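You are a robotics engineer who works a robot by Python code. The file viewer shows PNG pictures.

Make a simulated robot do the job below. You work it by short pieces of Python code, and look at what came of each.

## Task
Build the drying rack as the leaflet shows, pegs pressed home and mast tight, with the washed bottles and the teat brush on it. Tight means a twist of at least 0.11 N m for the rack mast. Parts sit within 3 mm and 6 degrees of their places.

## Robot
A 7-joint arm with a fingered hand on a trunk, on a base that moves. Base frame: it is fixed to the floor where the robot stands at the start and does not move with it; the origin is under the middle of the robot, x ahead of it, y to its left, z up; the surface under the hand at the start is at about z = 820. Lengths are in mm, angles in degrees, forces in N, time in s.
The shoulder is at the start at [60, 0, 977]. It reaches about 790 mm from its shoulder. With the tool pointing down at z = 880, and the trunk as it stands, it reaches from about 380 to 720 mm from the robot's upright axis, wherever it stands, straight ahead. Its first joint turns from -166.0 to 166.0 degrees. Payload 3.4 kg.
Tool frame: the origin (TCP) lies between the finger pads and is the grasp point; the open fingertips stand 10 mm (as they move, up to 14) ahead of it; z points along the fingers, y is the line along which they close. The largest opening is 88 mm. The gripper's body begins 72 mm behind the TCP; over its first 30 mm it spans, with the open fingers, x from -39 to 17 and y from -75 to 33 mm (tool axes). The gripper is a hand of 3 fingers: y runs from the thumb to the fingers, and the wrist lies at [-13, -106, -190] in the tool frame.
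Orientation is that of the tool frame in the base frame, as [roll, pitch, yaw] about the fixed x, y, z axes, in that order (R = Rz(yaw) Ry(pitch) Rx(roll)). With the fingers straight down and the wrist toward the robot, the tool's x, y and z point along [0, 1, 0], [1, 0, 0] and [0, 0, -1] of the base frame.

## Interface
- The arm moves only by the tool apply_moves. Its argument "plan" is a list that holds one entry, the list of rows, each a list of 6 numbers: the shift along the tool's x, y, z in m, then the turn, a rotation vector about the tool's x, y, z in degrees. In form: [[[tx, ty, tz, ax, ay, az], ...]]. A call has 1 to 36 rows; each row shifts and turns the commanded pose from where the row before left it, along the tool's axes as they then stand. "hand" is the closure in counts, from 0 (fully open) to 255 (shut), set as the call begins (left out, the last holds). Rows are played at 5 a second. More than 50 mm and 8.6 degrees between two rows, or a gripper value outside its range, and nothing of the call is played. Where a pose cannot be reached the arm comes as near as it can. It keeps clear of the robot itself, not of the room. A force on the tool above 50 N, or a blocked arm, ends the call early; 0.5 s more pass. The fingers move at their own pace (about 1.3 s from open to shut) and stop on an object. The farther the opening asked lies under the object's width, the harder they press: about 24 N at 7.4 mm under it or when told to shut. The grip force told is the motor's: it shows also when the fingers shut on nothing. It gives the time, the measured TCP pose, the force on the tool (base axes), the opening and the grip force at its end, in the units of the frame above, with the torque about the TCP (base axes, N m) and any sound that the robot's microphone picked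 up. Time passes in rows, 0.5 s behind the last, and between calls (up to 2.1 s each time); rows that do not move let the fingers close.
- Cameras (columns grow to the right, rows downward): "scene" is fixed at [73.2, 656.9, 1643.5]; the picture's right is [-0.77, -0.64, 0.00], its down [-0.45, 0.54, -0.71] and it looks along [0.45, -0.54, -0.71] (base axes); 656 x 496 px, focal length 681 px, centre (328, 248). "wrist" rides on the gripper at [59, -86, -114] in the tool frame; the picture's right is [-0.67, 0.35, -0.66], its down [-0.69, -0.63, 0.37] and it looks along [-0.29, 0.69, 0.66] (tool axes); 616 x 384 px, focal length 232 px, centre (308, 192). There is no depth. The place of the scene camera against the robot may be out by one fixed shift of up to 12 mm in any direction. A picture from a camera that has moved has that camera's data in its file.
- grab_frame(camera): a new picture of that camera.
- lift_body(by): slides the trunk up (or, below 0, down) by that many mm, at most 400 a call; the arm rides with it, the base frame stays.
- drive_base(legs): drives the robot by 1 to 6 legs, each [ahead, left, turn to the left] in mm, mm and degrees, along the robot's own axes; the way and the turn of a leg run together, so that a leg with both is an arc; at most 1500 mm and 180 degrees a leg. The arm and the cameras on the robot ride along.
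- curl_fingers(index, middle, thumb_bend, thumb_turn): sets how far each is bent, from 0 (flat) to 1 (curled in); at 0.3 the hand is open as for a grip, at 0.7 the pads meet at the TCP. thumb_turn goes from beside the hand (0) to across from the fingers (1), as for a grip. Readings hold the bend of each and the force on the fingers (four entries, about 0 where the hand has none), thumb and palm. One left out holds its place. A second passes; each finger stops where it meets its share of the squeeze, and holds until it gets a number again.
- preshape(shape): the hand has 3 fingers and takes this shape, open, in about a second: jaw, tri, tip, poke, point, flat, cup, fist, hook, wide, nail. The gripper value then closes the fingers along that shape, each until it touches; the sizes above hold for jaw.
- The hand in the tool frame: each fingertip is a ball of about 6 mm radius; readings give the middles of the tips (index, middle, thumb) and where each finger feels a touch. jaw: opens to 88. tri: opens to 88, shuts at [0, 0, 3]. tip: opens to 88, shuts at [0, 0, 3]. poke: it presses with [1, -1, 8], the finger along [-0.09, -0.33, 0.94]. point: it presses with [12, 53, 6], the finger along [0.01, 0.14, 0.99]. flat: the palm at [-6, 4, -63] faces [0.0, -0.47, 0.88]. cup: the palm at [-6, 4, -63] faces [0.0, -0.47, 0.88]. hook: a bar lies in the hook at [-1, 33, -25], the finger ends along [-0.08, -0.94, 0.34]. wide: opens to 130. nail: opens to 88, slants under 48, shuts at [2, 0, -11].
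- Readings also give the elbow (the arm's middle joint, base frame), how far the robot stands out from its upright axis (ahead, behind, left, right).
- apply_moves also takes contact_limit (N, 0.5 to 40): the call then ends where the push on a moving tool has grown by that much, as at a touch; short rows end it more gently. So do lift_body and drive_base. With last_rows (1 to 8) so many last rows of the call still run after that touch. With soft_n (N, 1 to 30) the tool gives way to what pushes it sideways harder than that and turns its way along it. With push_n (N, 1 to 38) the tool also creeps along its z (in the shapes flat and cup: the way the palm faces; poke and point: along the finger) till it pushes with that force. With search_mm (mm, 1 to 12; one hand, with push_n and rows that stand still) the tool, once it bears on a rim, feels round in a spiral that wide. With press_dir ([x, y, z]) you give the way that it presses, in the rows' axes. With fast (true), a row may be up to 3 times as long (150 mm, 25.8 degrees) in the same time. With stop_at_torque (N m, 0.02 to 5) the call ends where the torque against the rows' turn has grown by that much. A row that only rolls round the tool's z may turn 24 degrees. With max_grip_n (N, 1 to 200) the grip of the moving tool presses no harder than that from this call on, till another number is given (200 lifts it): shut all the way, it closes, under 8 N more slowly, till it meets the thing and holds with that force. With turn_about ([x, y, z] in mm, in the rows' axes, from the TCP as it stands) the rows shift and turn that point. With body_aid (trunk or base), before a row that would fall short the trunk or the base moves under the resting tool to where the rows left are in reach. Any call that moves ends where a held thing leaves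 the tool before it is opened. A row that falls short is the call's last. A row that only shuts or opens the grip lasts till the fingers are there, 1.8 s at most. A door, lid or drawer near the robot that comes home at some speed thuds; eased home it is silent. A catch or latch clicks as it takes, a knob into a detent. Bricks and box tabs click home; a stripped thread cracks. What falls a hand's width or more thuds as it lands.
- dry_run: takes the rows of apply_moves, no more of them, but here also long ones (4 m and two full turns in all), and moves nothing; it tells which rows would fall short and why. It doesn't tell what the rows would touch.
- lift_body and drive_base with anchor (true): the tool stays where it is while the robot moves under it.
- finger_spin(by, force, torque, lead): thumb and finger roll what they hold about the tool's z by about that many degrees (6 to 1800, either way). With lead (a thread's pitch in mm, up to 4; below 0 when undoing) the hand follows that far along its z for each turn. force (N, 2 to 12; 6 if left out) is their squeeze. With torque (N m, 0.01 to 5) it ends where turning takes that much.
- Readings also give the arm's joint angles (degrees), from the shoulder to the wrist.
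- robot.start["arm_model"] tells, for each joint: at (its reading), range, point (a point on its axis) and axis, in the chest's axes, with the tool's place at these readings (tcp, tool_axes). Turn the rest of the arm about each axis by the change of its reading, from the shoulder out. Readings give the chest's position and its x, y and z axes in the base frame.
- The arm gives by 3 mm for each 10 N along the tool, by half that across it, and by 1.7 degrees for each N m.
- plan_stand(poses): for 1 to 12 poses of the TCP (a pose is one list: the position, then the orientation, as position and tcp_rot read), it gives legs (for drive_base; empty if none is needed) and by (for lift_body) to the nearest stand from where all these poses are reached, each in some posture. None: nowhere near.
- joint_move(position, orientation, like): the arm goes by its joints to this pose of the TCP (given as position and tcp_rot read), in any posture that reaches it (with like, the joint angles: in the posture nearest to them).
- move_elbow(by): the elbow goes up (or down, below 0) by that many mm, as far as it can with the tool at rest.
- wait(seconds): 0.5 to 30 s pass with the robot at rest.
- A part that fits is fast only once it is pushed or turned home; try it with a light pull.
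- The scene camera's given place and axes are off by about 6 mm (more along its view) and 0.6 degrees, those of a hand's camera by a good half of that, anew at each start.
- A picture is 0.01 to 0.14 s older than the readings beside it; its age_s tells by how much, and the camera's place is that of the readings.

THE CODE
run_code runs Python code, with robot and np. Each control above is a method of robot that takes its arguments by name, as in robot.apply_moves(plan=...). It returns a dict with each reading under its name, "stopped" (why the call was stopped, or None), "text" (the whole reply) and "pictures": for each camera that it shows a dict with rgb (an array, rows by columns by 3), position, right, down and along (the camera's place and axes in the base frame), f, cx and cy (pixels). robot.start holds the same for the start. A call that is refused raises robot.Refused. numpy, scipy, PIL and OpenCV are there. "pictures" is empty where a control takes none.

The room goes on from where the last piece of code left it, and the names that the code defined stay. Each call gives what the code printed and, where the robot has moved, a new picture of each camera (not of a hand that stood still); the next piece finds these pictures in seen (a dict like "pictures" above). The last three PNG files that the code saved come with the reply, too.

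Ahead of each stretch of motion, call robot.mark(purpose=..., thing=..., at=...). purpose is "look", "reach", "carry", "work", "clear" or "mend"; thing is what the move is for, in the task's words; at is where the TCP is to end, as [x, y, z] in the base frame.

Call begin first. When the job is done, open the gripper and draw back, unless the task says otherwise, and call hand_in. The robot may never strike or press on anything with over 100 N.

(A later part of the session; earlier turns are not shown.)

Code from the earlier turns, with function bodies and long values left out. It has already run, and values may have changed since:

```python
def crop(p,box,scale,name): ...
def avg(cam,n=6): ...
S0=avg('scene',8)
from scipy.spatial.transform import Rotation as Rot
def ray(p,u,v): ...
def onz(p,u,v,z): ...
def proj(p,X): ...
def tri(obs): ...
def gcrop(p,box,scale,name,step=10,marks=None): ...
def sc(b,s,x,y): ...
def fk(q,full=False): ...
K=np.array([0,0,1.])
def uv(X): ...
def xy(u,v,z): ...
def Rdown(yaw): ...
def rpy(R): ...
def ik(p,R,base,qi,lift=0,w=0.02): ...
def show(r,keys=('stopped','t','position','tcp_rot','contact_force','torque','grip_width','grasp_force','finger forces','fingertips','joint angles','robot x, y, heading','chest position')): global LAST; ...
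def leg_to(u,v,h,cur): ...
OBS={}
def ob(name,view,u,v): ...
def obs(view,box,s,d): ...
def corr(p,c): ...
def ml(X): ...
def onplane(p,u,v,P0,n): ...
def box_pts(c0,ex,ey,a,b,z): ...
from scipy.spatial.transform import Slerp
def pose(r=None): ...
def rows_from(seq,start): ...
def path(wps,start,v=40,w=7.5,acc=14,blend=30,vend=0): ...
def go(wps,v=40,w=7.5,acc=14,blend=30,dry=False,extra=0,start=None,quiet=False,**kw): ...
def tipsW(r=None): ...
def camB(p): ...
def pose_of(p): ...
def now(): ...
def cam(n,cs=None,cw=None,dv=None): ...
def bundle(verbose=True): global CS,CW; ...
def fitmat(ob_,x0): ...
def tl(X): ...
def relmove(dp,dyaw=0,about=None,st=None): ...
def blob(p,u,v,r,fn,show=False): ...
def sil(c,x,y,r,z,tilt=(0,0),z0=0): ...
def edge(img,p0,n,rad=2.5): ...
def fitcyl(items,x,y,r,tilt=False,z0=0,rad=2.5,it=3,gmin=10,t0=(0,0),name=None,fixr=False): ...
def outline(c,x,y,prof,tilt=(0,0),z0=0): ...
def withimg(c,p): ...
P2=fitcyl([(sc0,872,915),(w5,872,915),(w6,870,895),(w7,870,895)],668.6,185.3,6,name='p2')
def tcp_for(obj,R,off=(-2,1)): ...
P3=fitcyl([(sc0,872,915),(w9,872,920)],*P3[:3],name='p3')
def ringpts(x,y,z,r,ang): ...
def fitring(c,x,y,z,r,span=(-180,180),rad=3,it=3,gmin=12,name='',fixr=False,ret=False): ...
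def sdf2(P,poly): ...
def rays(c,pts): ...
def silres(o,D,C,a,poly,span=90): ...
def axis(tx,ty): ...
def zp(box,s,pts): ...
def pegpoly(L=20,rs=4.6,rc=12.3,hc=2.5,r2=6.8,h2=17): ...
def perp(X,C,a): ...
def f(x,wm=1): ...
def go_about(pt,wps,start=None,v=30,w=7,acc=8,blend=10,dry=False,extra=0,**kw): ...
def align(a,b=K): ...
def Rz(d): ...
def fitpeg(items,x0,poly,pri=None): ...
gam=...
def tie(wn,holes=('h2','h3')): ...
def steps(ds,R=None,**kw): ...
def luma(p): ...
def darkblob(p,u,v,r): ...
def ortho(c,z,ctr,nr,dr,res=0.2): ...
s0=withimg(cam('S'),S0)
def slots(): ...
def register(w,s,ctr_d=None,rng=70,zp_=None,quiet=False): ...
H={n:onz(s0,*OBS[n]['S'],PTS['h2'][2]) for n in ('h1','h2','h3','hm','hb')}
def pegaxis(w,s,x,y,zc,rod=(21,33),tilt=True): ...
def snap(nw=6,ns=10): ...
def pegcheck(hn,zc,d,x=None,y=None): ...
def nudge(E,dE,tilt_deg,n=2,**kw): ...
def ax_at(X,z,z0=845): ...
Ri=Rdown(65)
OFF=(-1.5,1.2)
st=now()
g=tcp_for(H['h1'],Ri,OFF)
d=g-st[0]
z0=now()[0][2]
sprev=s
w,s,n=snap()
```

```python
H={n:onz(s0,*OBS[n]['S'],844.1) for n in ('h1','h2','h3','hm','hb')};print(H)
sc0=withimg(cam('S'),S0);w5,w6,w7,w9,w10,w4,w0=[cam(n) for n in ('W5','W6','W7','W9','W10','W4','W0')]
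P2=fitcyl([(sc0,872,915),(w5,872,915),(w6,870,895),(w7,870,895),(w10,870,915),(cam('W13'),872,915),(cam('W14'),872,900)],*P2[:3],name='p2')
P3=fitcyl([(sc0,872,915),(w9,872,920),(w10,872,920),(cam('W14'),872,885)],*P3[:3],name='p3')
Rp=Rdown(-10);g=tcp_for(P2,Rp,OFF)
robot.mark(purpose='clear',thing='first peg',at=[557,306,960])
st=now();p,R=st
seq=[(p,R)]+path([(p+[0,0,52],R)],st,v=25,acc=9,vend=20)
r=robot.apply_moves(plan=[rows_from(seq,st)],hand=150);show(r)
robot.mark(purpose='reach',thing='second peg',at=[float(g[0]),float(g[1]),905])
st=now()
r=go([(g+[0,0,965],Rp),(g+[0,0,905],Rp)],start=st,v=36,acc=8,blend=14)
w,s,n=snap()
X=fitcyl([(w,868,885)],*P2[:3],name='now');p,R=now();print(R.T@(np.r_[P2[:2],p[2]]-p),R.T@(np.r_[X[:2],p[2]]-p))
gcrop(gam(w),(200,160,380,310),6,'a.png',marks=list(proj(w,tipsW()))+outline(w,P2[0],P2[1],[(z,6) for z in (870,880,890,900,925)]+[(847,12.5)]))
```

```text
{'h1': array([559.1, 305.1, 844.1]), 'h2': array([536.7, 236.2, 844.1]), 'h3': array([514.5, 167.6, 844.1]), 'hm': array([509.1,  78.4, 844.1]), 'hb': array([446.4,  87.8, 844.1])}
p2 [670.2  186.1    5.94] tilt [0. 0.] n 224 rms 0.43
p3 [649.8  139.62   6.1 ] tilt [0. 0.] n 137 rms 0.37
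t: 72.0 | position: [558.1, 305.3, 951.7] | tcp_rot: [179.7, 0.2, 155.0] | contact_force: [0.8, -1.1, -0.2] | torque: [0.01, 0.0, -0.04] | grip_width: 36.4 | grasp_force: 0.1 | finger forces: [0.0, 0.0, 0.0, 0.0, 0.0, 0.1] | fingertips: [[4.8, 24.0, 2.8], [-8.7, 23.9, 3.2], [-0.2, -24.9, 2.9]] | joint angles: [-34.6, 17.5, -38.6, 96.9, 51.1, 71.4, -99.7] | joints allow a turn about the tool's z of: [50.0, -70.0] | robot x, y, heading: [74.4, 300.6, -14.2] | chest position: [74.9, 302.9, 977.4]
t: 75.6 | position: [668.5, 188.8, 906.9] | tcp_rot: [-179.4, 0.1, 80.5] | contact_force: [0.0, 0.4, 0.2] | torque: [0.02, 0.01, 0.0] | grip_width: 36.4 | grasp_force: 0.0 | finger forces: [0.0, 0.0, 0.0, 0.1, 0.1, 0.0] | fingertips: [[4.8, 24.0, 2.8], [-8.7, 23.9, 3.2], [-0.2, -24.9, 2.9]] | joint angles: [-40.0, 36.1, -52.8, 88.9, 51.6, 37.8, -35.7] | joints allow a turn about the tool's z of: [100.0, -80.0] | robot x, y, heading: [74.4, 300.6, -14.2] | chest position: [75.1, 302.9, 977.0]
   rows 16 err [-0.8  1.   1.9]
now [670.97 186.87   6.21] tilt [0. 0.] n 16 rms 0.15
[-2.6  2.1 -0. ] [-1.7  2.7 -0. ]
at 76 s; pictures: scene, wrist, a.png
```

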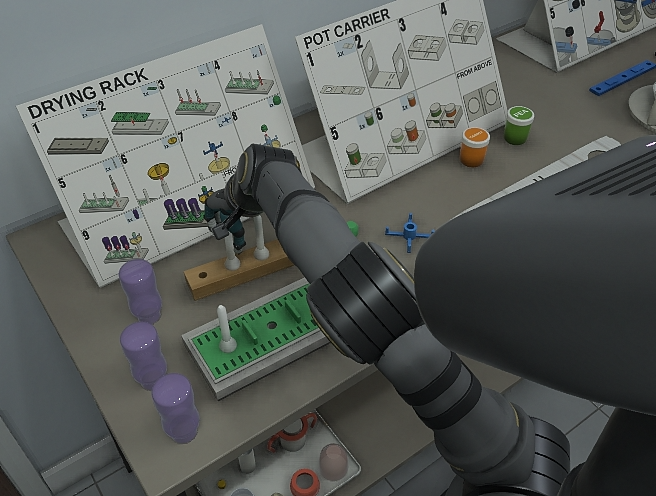

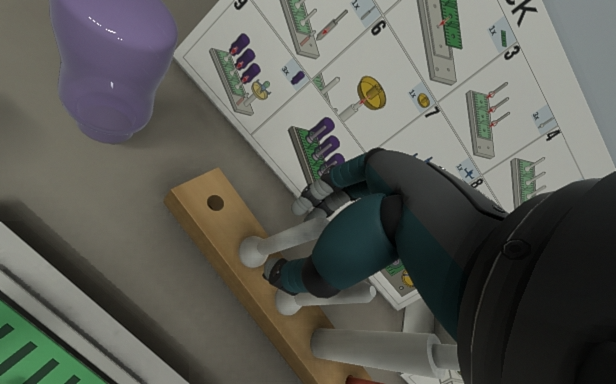

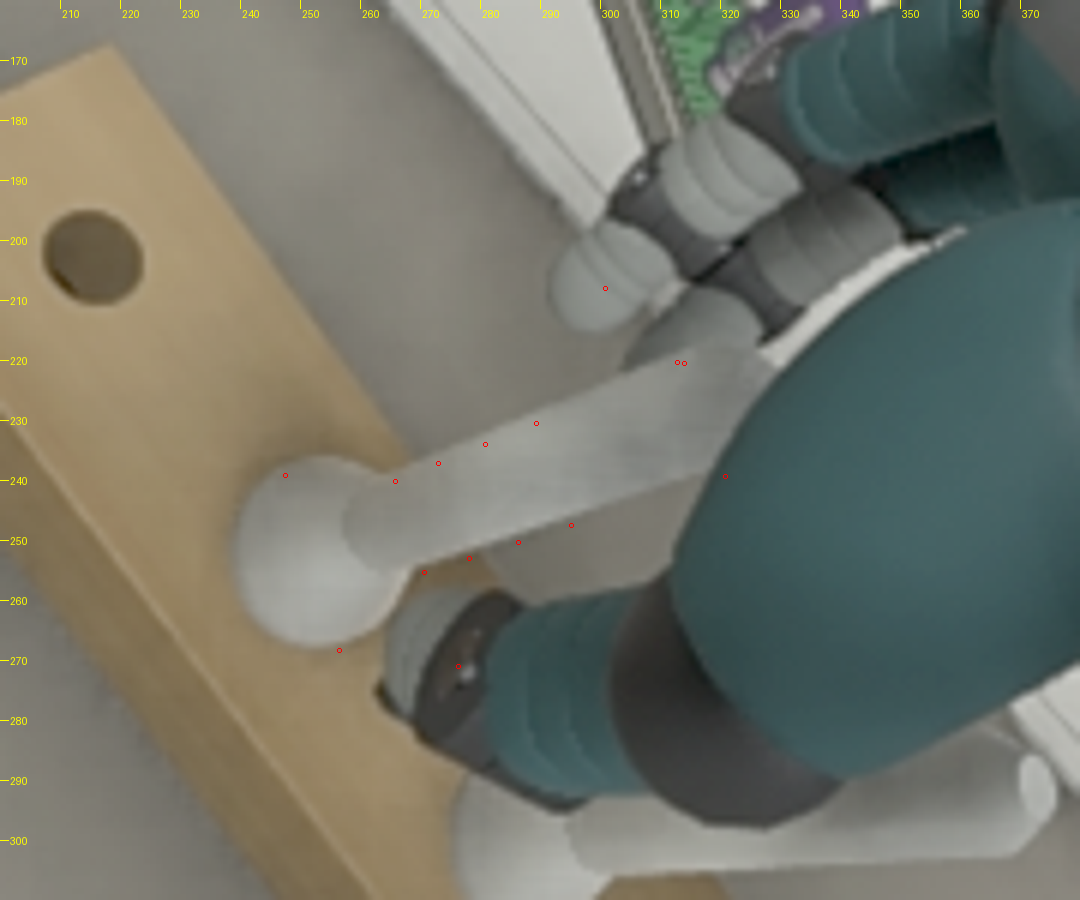

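```python
p,R=now();d=R@np.array([-1.0,1.5,0])
r=steps([d,[0,0,0],[0,0,0],[0,0,0],[0,0,0]],hand=242);print(r['elbow'])
zg=now()[0][2];print(zg)
```

```text
t: 77.2 | position: [670.8, 187.8, 905.8] | tcp_rot: [-179.3, 0.1, 80.5] | contact_force: [0.3, -0.4, 0.2] | mean force: [0.01, -0.33, 0.01] | torque: [0.01, -0.03, 0.0] | grip_width: 8.9 | grasp_force: 9.8 | finger forces: [4.2, 1.8, 0.0, 0.1, 6.7, 0.1] | fingertips: [[4.7, 8.3, 3.2], [-10.2, 6.2, 2.9], [1.2, -8.4, 0.9]] | touch: [[3.2, 5.5, 3.1], [-5.7, 4.5, 3.3], [-0.2, -4.9, 1.0]] | joint angles: [-39.6, 36.4, -52.6, 88.4, 51.8, 37.9, -35.8] | joints allow a turn about the tool's z of: [100.0, -80.0] | robot x, y, heading: [74.4, 300.6, -14.2] | chest position: [75.2, 302.9, 977.0]
[300.1, 336.2, 1172.9]
905.1131463444606
at 77 s; pictures: scene, wrist
```

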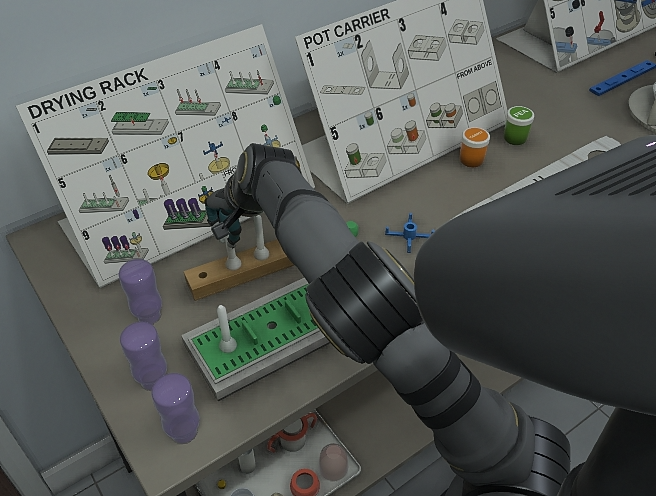

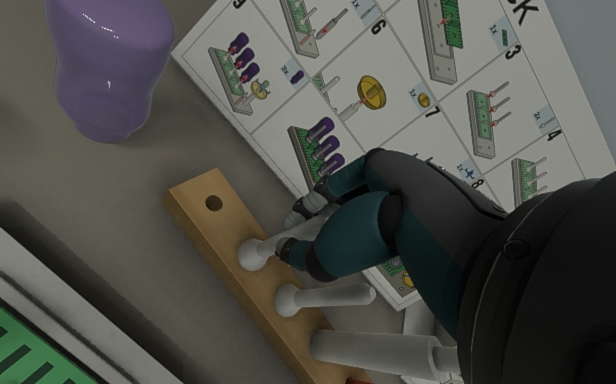

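```python
Ri=Rdown(52);OFF=(-1.0,0.7);g=tcp_for(H['h2'],Ri,OFF)
robot.mark(purpose='carry',thing='second peg',at=[float(g[0]),float(g[1]),907])
st=now();p,R=st
r=go([(p+[0,0,50],R),(g+[0,0,950],Ri),(g+[0,0,931],Ri)],start=st,v=32,acc=7,blend=14)
zc=845+now()[0][2]-zg;print(zc)
w,s,X0,X=pegcheck('h2',zc,0)
```

```text
t: 80.6 | position: [533.9, 236.1, 930.8] | tcp_rot: [179.8, 0.4, 141.4] | contact_force: [-0.1, 0.3, -0.2] | torque: [-0.01, -0.01, -0.01] | grip_width: 8.1 | grasp_force: 8.2 | finger forces: [4.2, 2.3, 0.0, 0.0, 6.7, 0.0] | fingertips: [[5.7, 8.3, 3.8], [-10.2, 6.2, 2.9], [0.4, -9.3, 2.7]] | touch: [[3.1, 5.1, 3.6], [-5.6, 3.3, 3.1], [0.0, -5.1, 2.2]] | joint angles: [-31.1, 13.3, -43.9, 106.4, 51.7, 64.8, -100.7] | joints allow a turn about the tool's z of: [40.0, -110.0] | robot x, y, heading: [74.4, 300.6, -14.2] | chest position: [74.9, 302.8, 977.0]
   rows 15 err [-1.6 -0.1 -0.2]
869.633904408174
registered on 14 slots [ 0.7   0.69 -0.56  0.02  0.05  0.04] rms px 0.11
registered on 14 slots [-0.03  0.17 -0.05  0.04  0.02  0.02] rms px 0.10
 [535.86 233.95   6.22] tilt [0. 0.] n 40 rms 0.53
 [534.94 232.83   6.11] tilt [1.24 1.61] n 40 rms 0.48
offset upright [-0.9 -2.2] with tilt [-1.8 -3.3]
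at 81 s; pictures: scene, wrist, a.png, b.png
```

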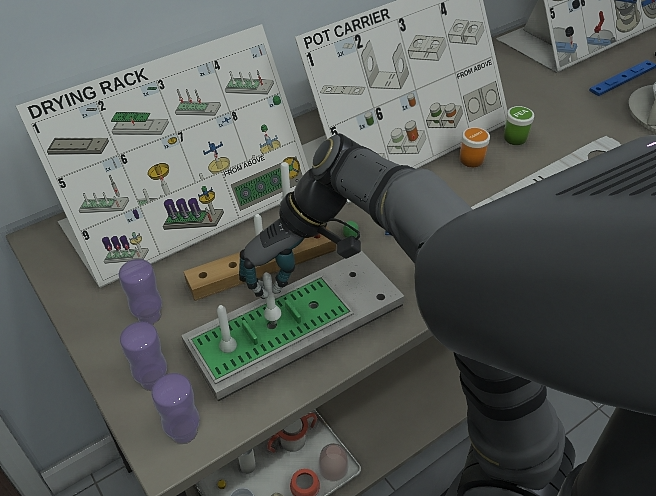

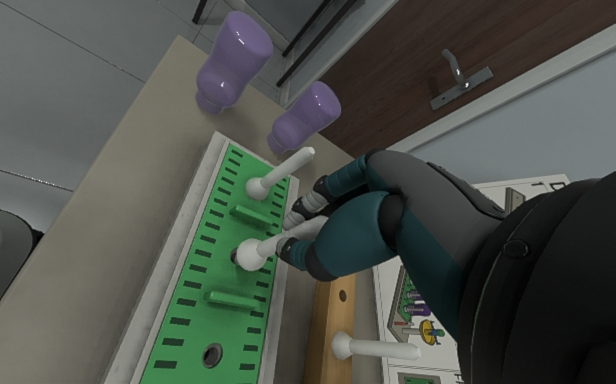

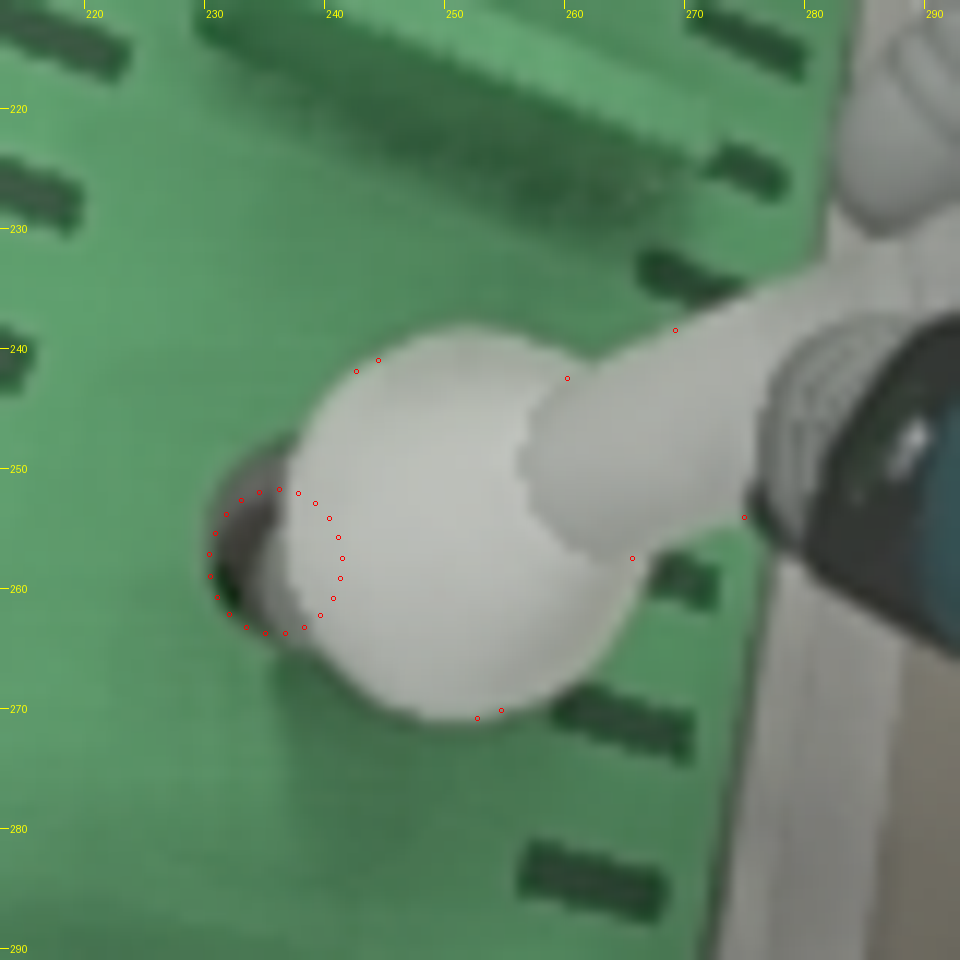

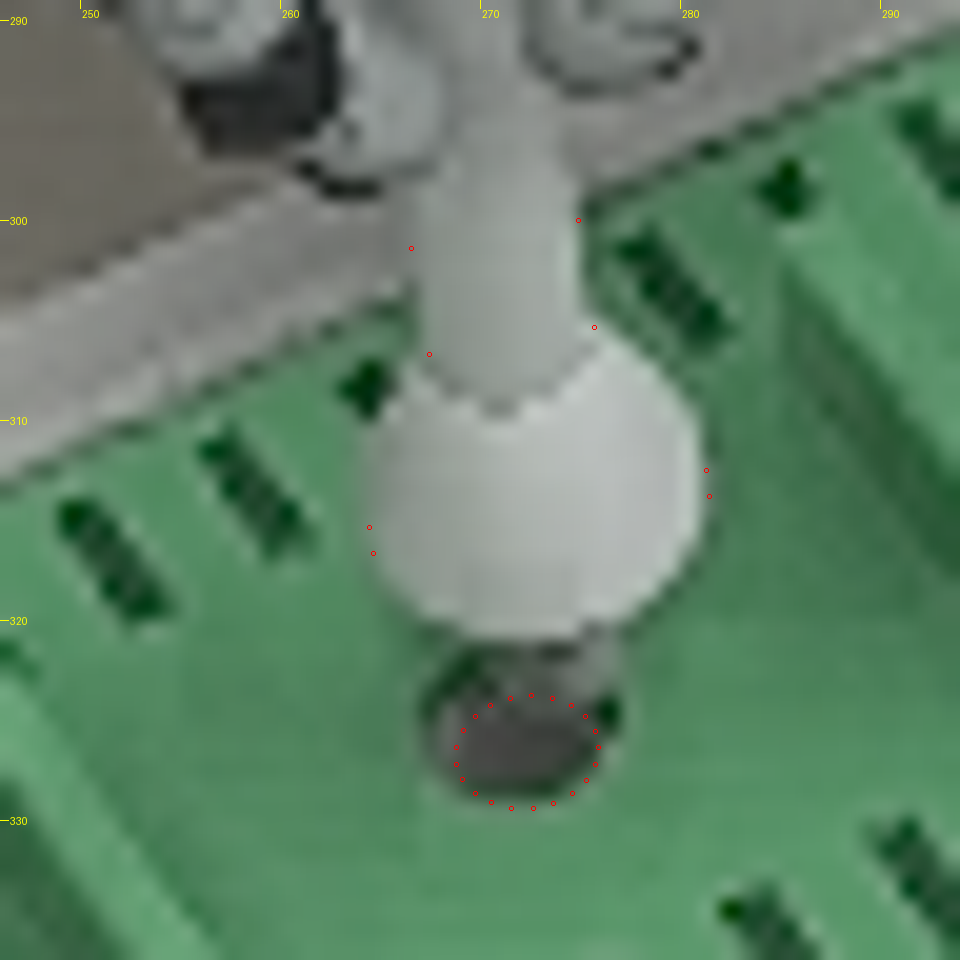

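```python
def insert(E,dE,tilt_deg,depth,step=1.5,n=2,**kw):
    st=now();Rn=align(axis(*tilt_deg))@st[1];E=np.array(E,float);loc=st[1].T@(E-st[0])
    sl=Slerp([0,1],Rot.from_matrix(np.array([st[1],Rn])));seq=[]
    for k in range(1,n+1):
        Rk=sl(k/n).as_matrix();seq.append((E+np.array(dE)*k/n-Rk@loc,Rk))
    m=int(np.ceil(depth/step));pe=seq[-1][0]
    seq+=[(pe-K*depth*k/m,Rn) for k in range(1,m+1)]
    r=robot.apply_moves(plan=[rows_from(seq,st)],**kw);show(r);e=now();d=e[0]+e[1]@loc-E;print('moved',d);return d
robot.mark(purpose='work',thing='second peg',at=[535.5,236,906])
d=insert([535.6,233,848],[1.1,3.0,0],(0.5,1.8),15,step=1.9,contact_limit=5.5)
zc+=d[2];print(zc)
w,s,X0,X=pegcheck('h2',zc,0)
```

```text
t: 83.2 | position: [534.9, 235.9, 922.4] | tcp_rot: [178.4, -0.3, 141.5] | contact_force: [0.6, -0.8, 1.9] | torque: [-0.01, -0.04, -0.03] | grip_width: 7.4 | grasp_force: 12.5 | finger forces: [7.7, 6.3, 0.0, 0.0, 10.3, 0.0] | fingertips: [[5.0, 7.9, 2.8], [-9.4, 6.7, 3.0], [0.4, -9.3, 2.7]] | touch: [[3.3, 4.9, 3.4], [-6.2, 4.5, 3.6], [0.1, -4.9, 2.4]] | joint angles: [-29.4, 14.8, -43.1, 107.0, 54.4, 65.4, -103.2] | joints allow a turn about the tool's z of: [40.0, -110.0] | robot x, y, heading: [74.4, 300.6, -14.2] | chest position: [74.8, 302.8, 977.0] | stopped in row 10: the force on the tool changed by as much as was asked; the commanded pose now lies on the row's line, as far along as the tool got
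moved [ 1.1  1.9 -7.3]
862.3522786233046
registered on 6 slots [-1.27  1.37  0.72 -0.04  0.    0.03] rms px 0.09
registered on 14 slots [-0.13  0.41  0.26  0.05  0.03  0.09] rms px 0.11
 [537.31 234.39   6.3 ] tilt [0. 0.] n 40 rms 0.37
 [537.4  234.01   6.25] tilt [-0.22  0.7 ] n 40 rms 0.37
offset upright [ 0.6 -1.8] with tilt [ 0.6 -2.2]
at 83 s; pictures: scene, wrist, a.png, b.png
```

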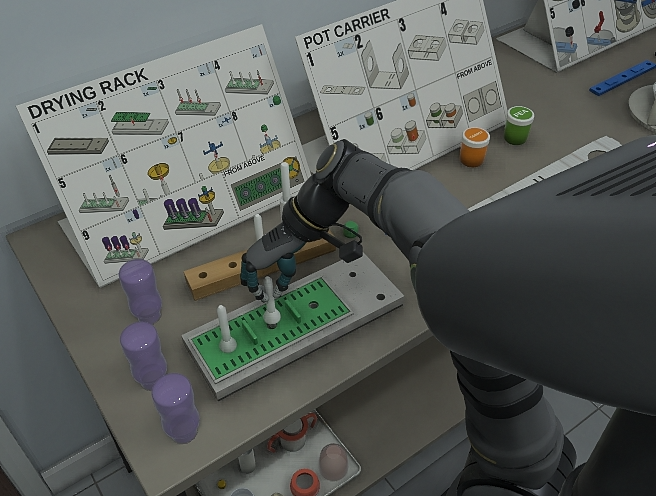

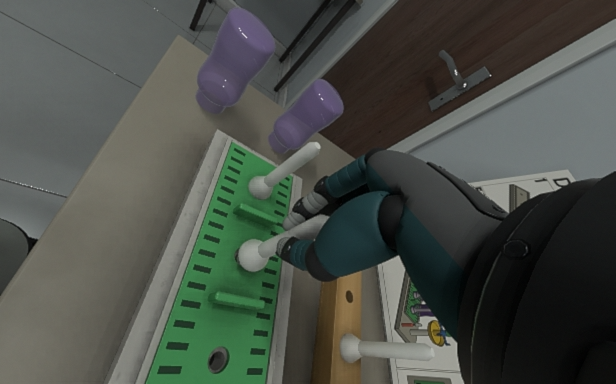

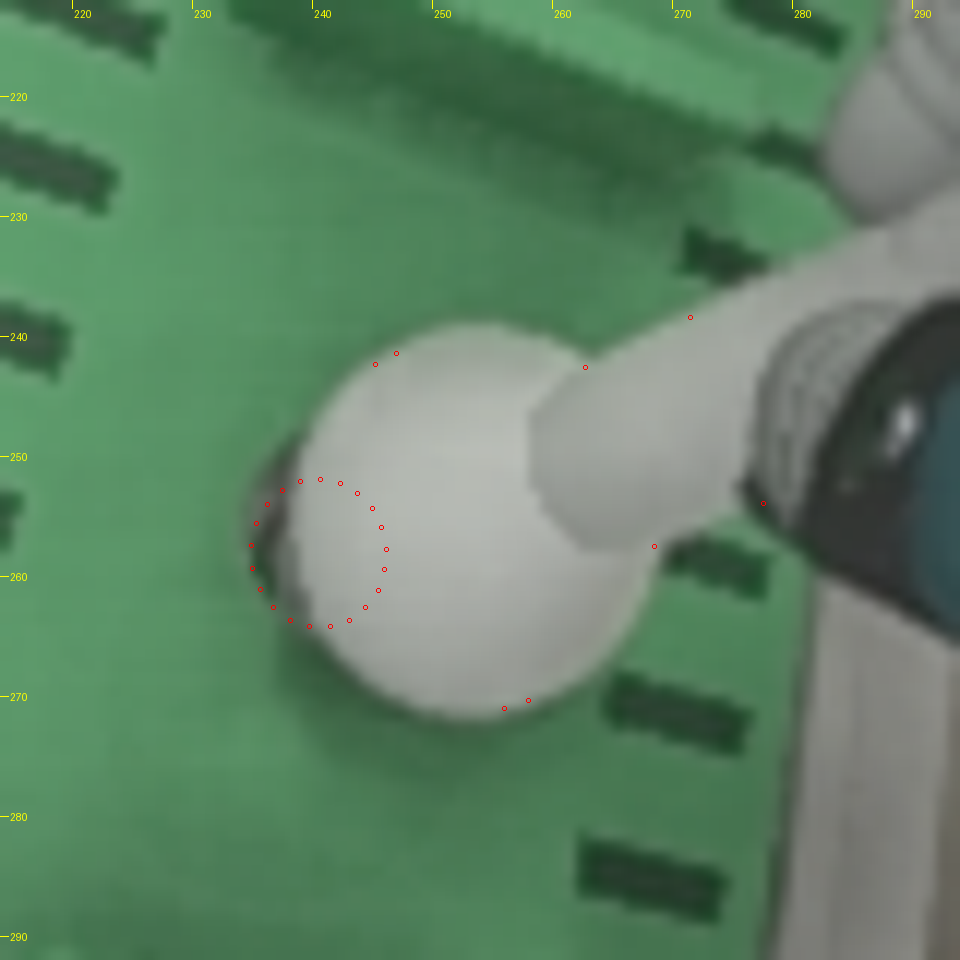

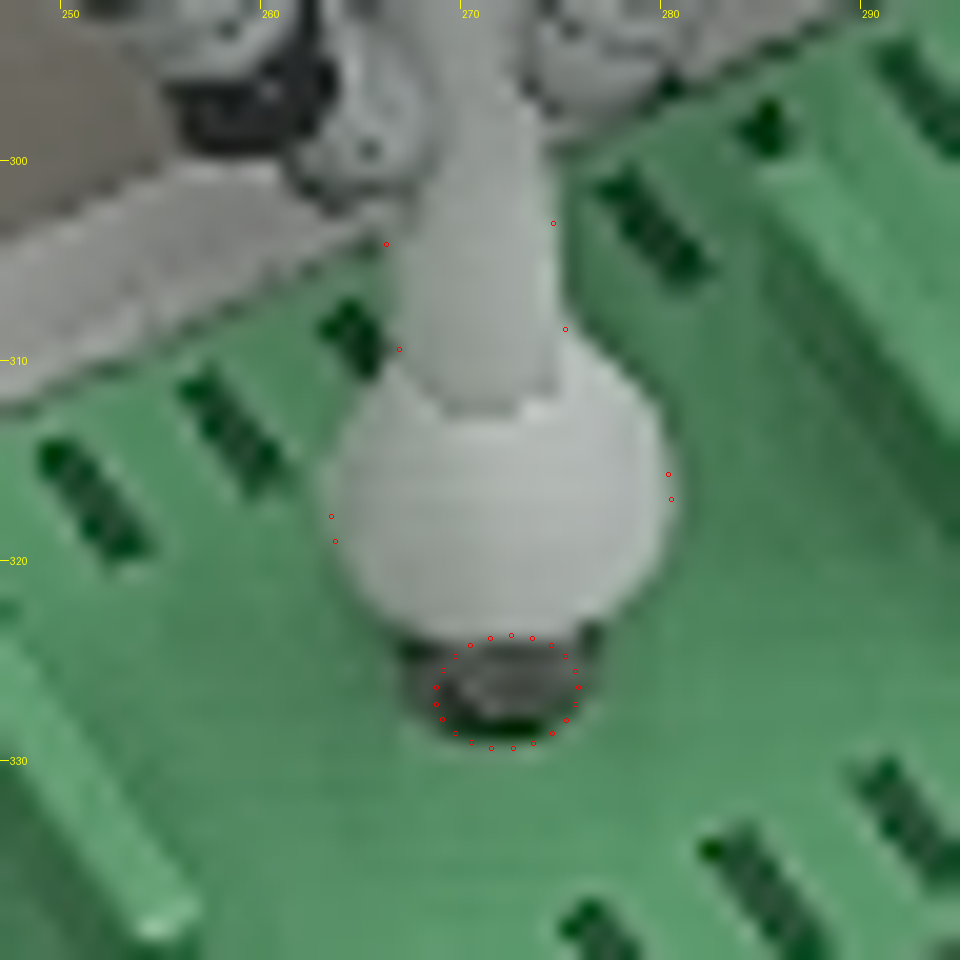

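```python
z0=now()[0][2]
r=steps([[-0.2,0.8,1.6],[-0.5,1.5,0.2],[0,0,-1]]+[[0,0,-1.5]]*6,contact_limit=6.5)
zc+=now()[0][2]-z0;print(zc)
w,s,X0,X=pegcheck('h2',zc,0)
```

```text
t: 85.3 | position: [534.1, 240.5, 921.6] | tcp_rot: [178.4, -0.3, 141.5] | contact_force: [-0.4, -0.2, 3.2] | torque: [0.03, 0.0, 0.0] | grip_width: 6.8 | grasp_force: 12.4 | finger forces: [6.8, 4.3, 0.1, 0.0, 9.8, 0.0] | fingertips: [[5.0, 7.9, 2.8], [-9.7, 7.5, 2.5], [0.6, -9.3, 1.0]] | touch: [[3.3, 5.6, 3.4], [-7.5, 3.3, 3.1], [-0.7, -5.1, 1.7]] | joint angles: [-29.7, 14.4, -42.7, 107.5, 54.2, 64.8, -102.8] | joints allow a turn about the tool's z of: [40.0, -110.0] | robot x, y, heading: [74.4, 300.6, -14.2] | chest position: [74.7, 302.8, 977.0] | stopped in row 8: the force on the tool changed by as much as was asked; the commanded pose now lies on the row's line, as far along as the tool got
861.0453306038308
registered on 8 slots [0.59 0.92 1.4  0.06 0.02 0.01] rms px 0.12
registered on 15 slots [ 0.11  0.35 -0.05  0.06  0.02  0.09] rms px 0.13
 [536.05 238.8    6.1 ] tilt [0. 0.] n 40 rms 0.47
 [535.73 238.99   6.11] tilt [ 0.53 -0.34] n 40 rms 0.51
offset upright [-0.7  2.6] with tilt [-1.   2.8]
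at 85 s; pictures: scene, wrist, a.png, b.png
```

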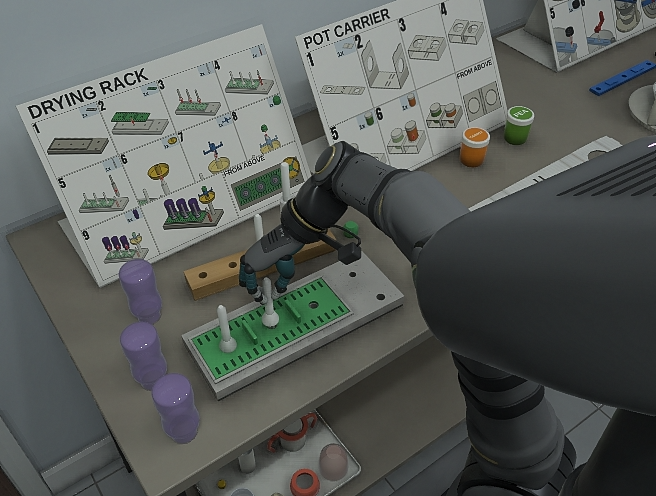

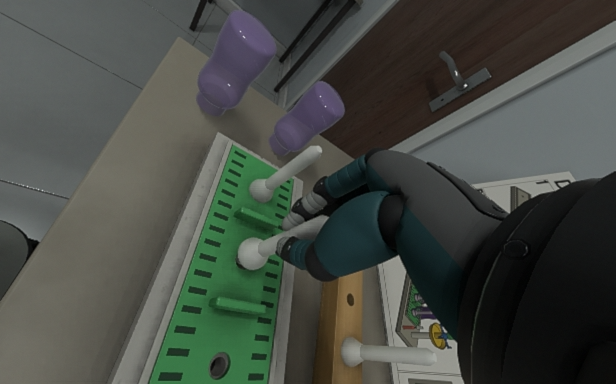

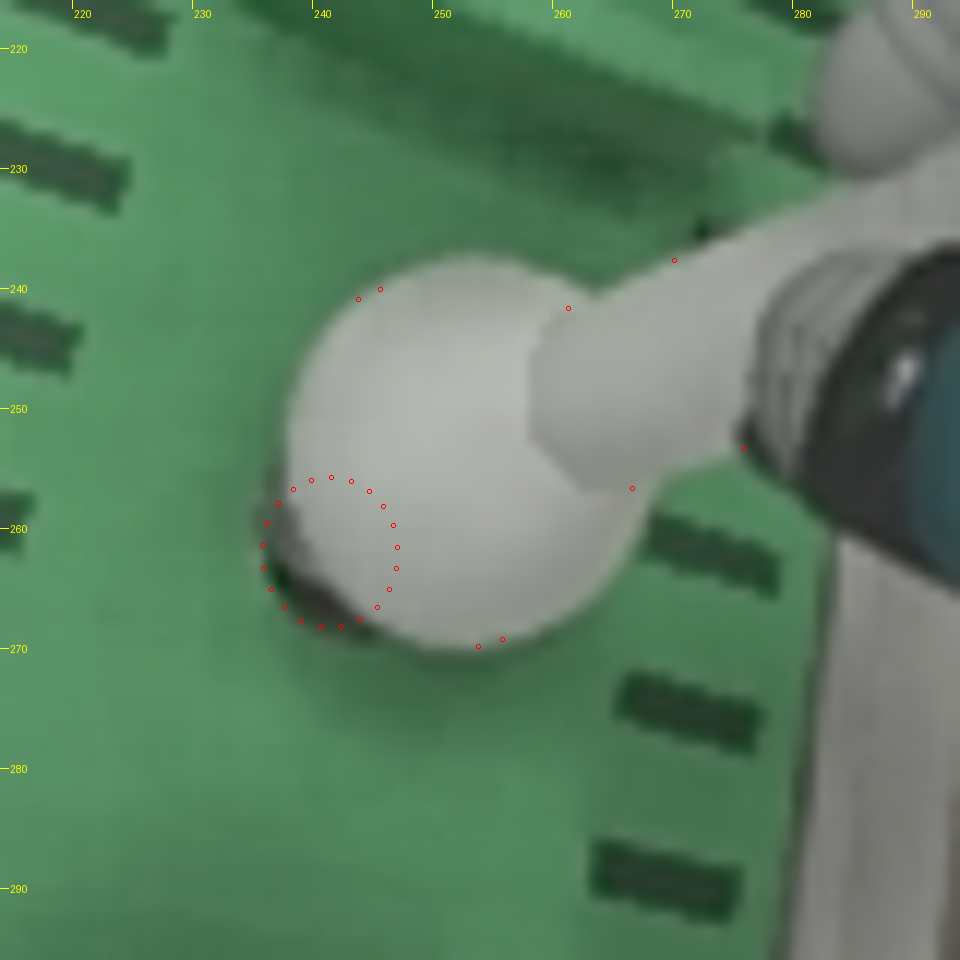

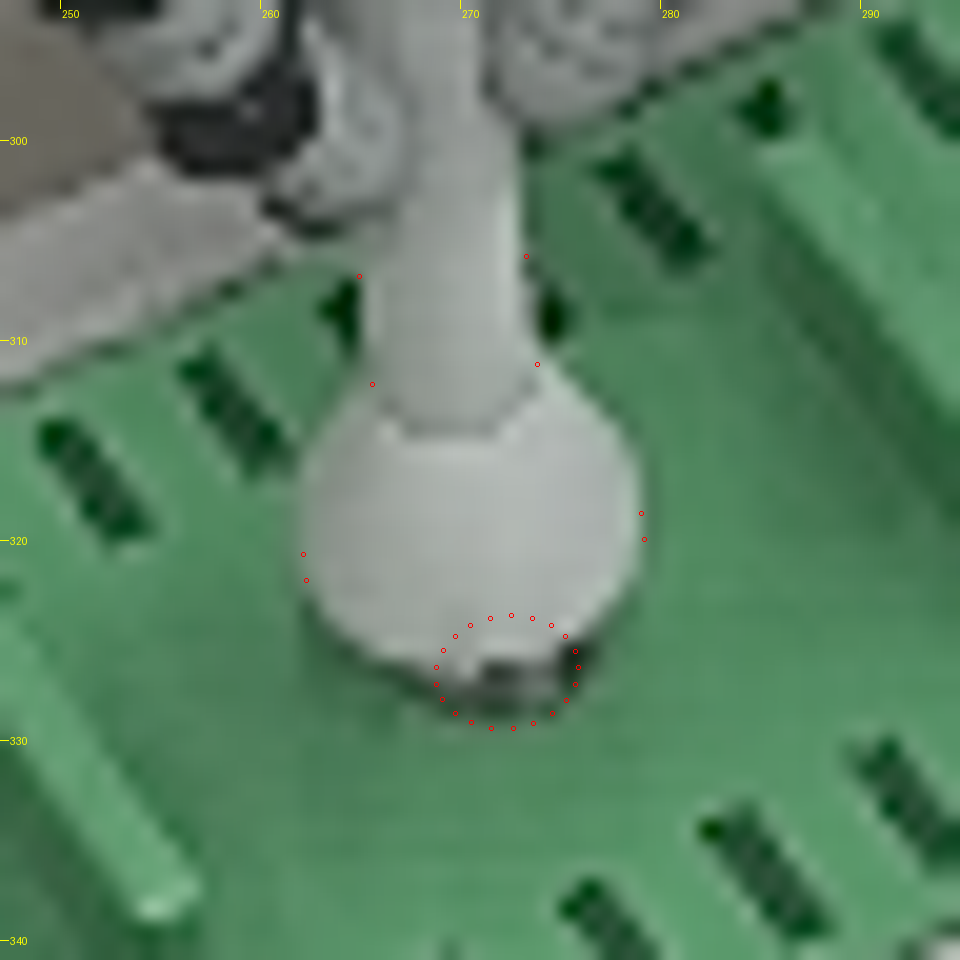

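```python
z0=now()[0][2]
r=steps([[0,0,2.2],[0.7,-2.2,0.3],[0,0,0]])
zc+=now()[0][2]-z0;print(zc)
w,s,X0,X=pegcheck('h2',zc,0)
```

```text
t: 86.2 | position: [533.9, 236.0, 922.2] | tcp_rot: [178.4, -0.3, 141.5] | contact_force: [0.2, 0.2, 0.0] | torque: [0.0, -0.01, 0.0] | grip_width: 6.2 | grasp_force: 5.3 | finger forces: [3.1, 2.7, 0.1, 0.0, 3.4, 0.0] | fingertips: [[5.0, 7.9, 2.8], [-9.7, 7.5, 2.5], [-0.4, -10.7, 2.2]] | touch: [[1.5, 5.3, 2.2], [-5.9, 4.2, 2.8], [0.3, -5.0, 2.3]] | joint angles: [-29.3, 14.5, -42.8, 107.0, 54.1, 65.3, -102.8] | joints allow a turn about the tool's z of: [40.0, -110.0] | robot x, y, heading: [74.4, 300.6, -14.2] | chest position: [74.9, 302.8, 977.0]
862.2784974006189
registered on 11 slots [-0.33  1.61  0.87  0.01  0.02  0.06] rms px 0.11
registered on 14 slots [ 0.03  0.21 -0.12  0.06  0.01  0.04] rms px 0.11
 [537.89 234.96   6.29] tilt [0. 0.] n 40 rms 0.50
 [538.96 234.89   6.24] tilt [-1.87  0.16] n 40 rms 0.44
offset upright [ 1.1 -1.2] with tilt [ 2.2 -1.3]
at 86 s; pictures: scene, wrist, a.png, b.png
```

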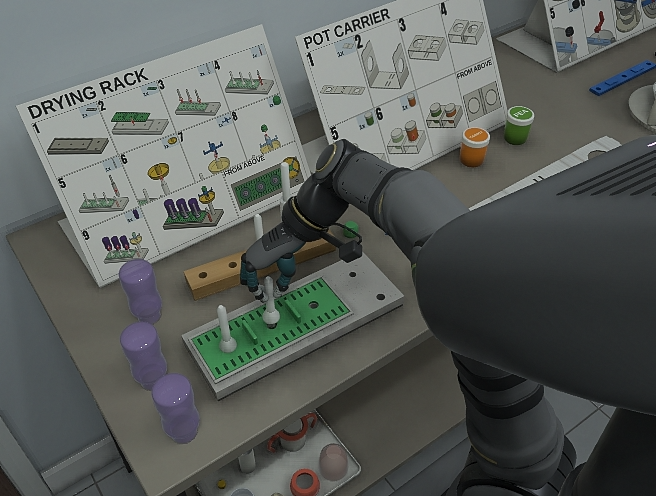

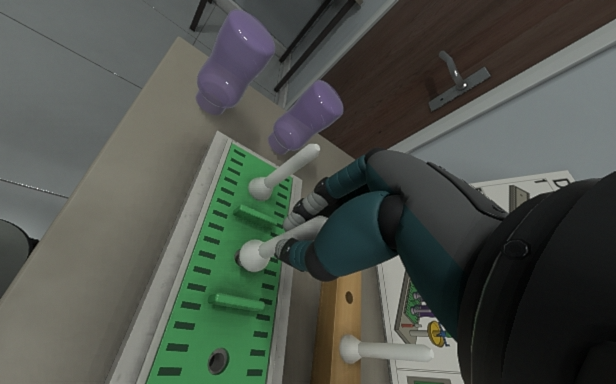

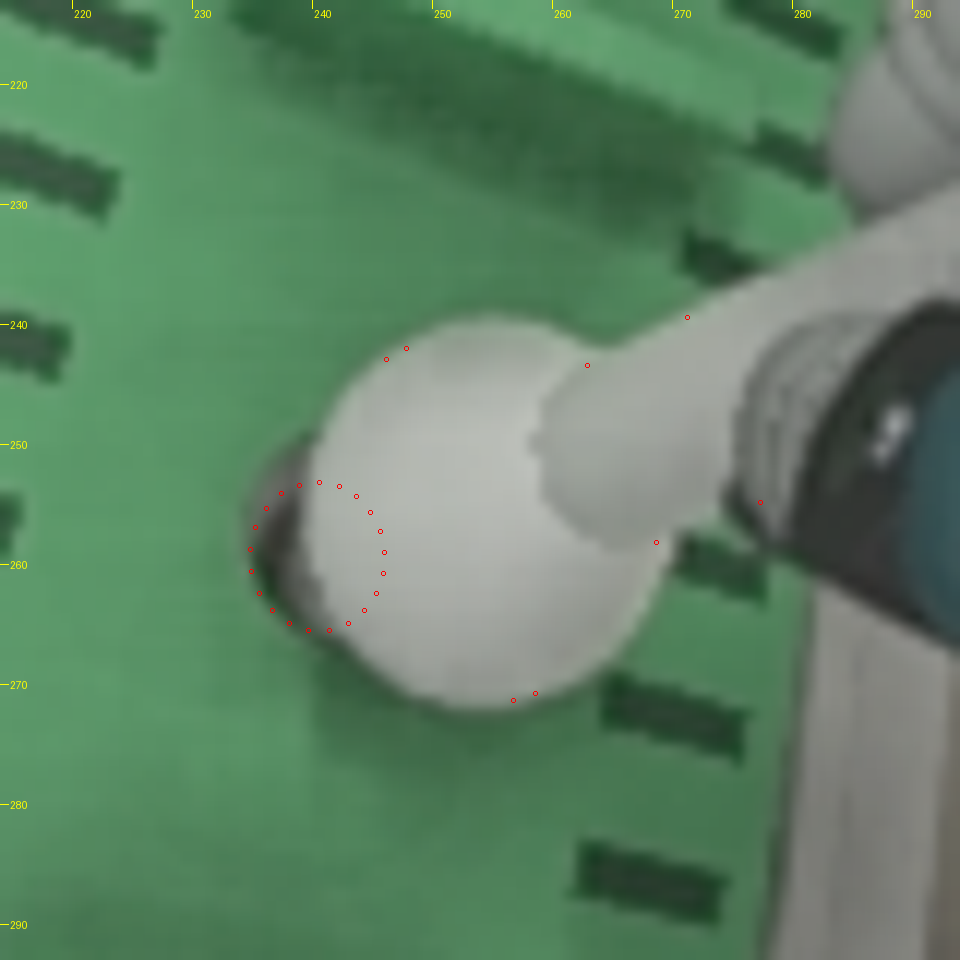

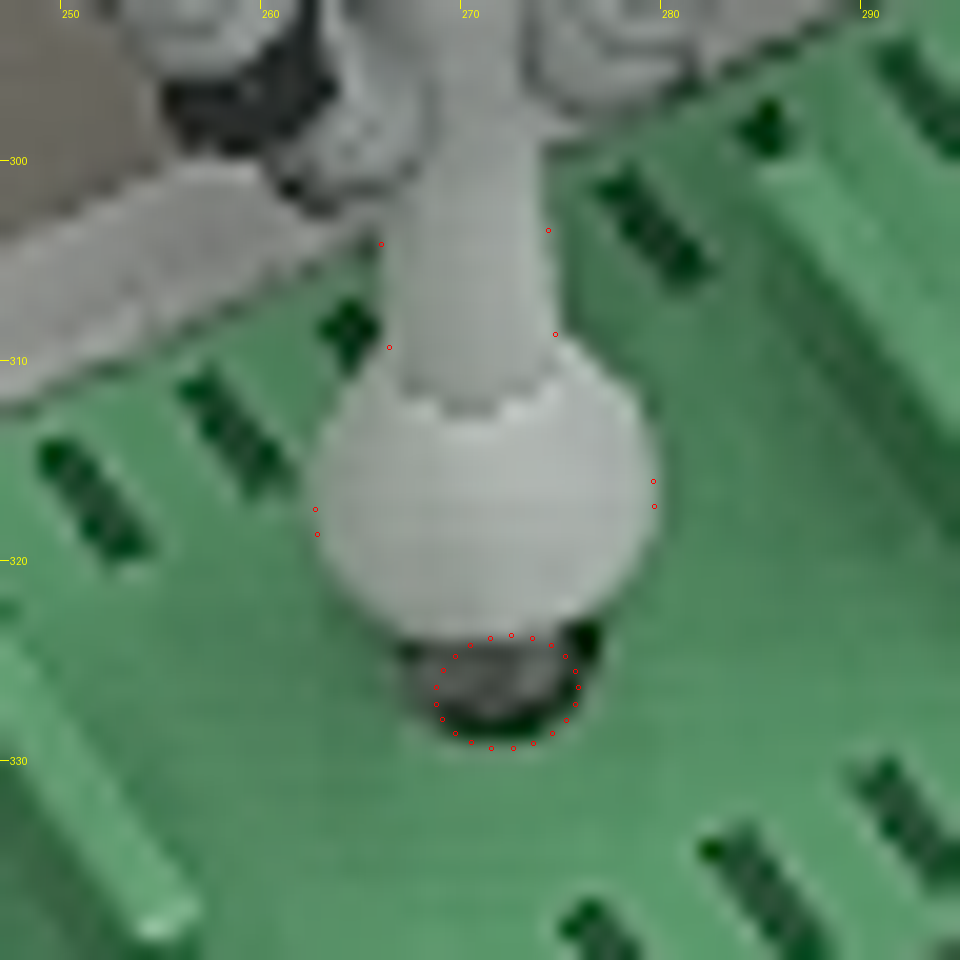

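```python
z0=now()[0][2];R=now()[1]
r=robot.apply_moves(plan=[[[0.]*6]*20],push_n=10,search_mm=3,press_dir=[float(v) for v in R.T@-K]);show(r)
zc+=now()[0][2]-z0;print(zc)
w,s,X0,X=pegcheck('h2',max(zc,848),0)
```

```text
t: 98.2 | position: [534.1, 238.0, 906.5] | tcp_rot: [177.7, 0.5, 141.7] | contact_force: [-0.5, 0.3, 1.0] | mean force: [0.34, -0.03, 5.38] | torque: [-0.02, 0.01, -0.04] | grip_width: 7.5 | grasp_force: 10.9 | finger forces: [6.6, 5.2, 0.0, 0.0, 8.7, 0.1] | fingertips: [[5.0, 7.9, 2.8], [-9.1, 7.0, 2.7], [-0.3, -9.6, 2.3]] | touch: [[3.0, 4.8, 3.2], [-6.5, 3.5, 2.7], [-0.2, -4.9, 2.2]] | joint angles: [-27.6, 15.2, -40.9, 109.5, 56.6, 62.8, -106.9] | joints allow a turn about the tool's z of: [40.0, -140.0] | the tool went since the first touch: [-0.1, 0.6, -6.3] | robot x, y, heading: [74.4, 300.6, -14.2] | chest position: [74.8, 302.8, 976.9] | heard: snap | stopped in row 20: it sank and bears again, or is held from two sides; the commanded pose is now the measured one
845.7779305185212
registered on 14 slots [ 0.09  1.21  0.97  0.07 -0.01  0.06] rms px 0.13
registered on 14 slots [ 0.05  0.28  0.    0.07 -0.01  0.04] rms px 0.12
 [537.   235.87   6.02] tilt [0. 0.] n 40 rms 0.39
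 [537.25 235.65   6.01] tilt [-0.71  0.62] n 40 rms 0.37
offset upright [ 0.2 -0.3] with tilt [ 0.5 -0.5]
at 98 s; pictures: scene, wrist, a.png, b.png
```

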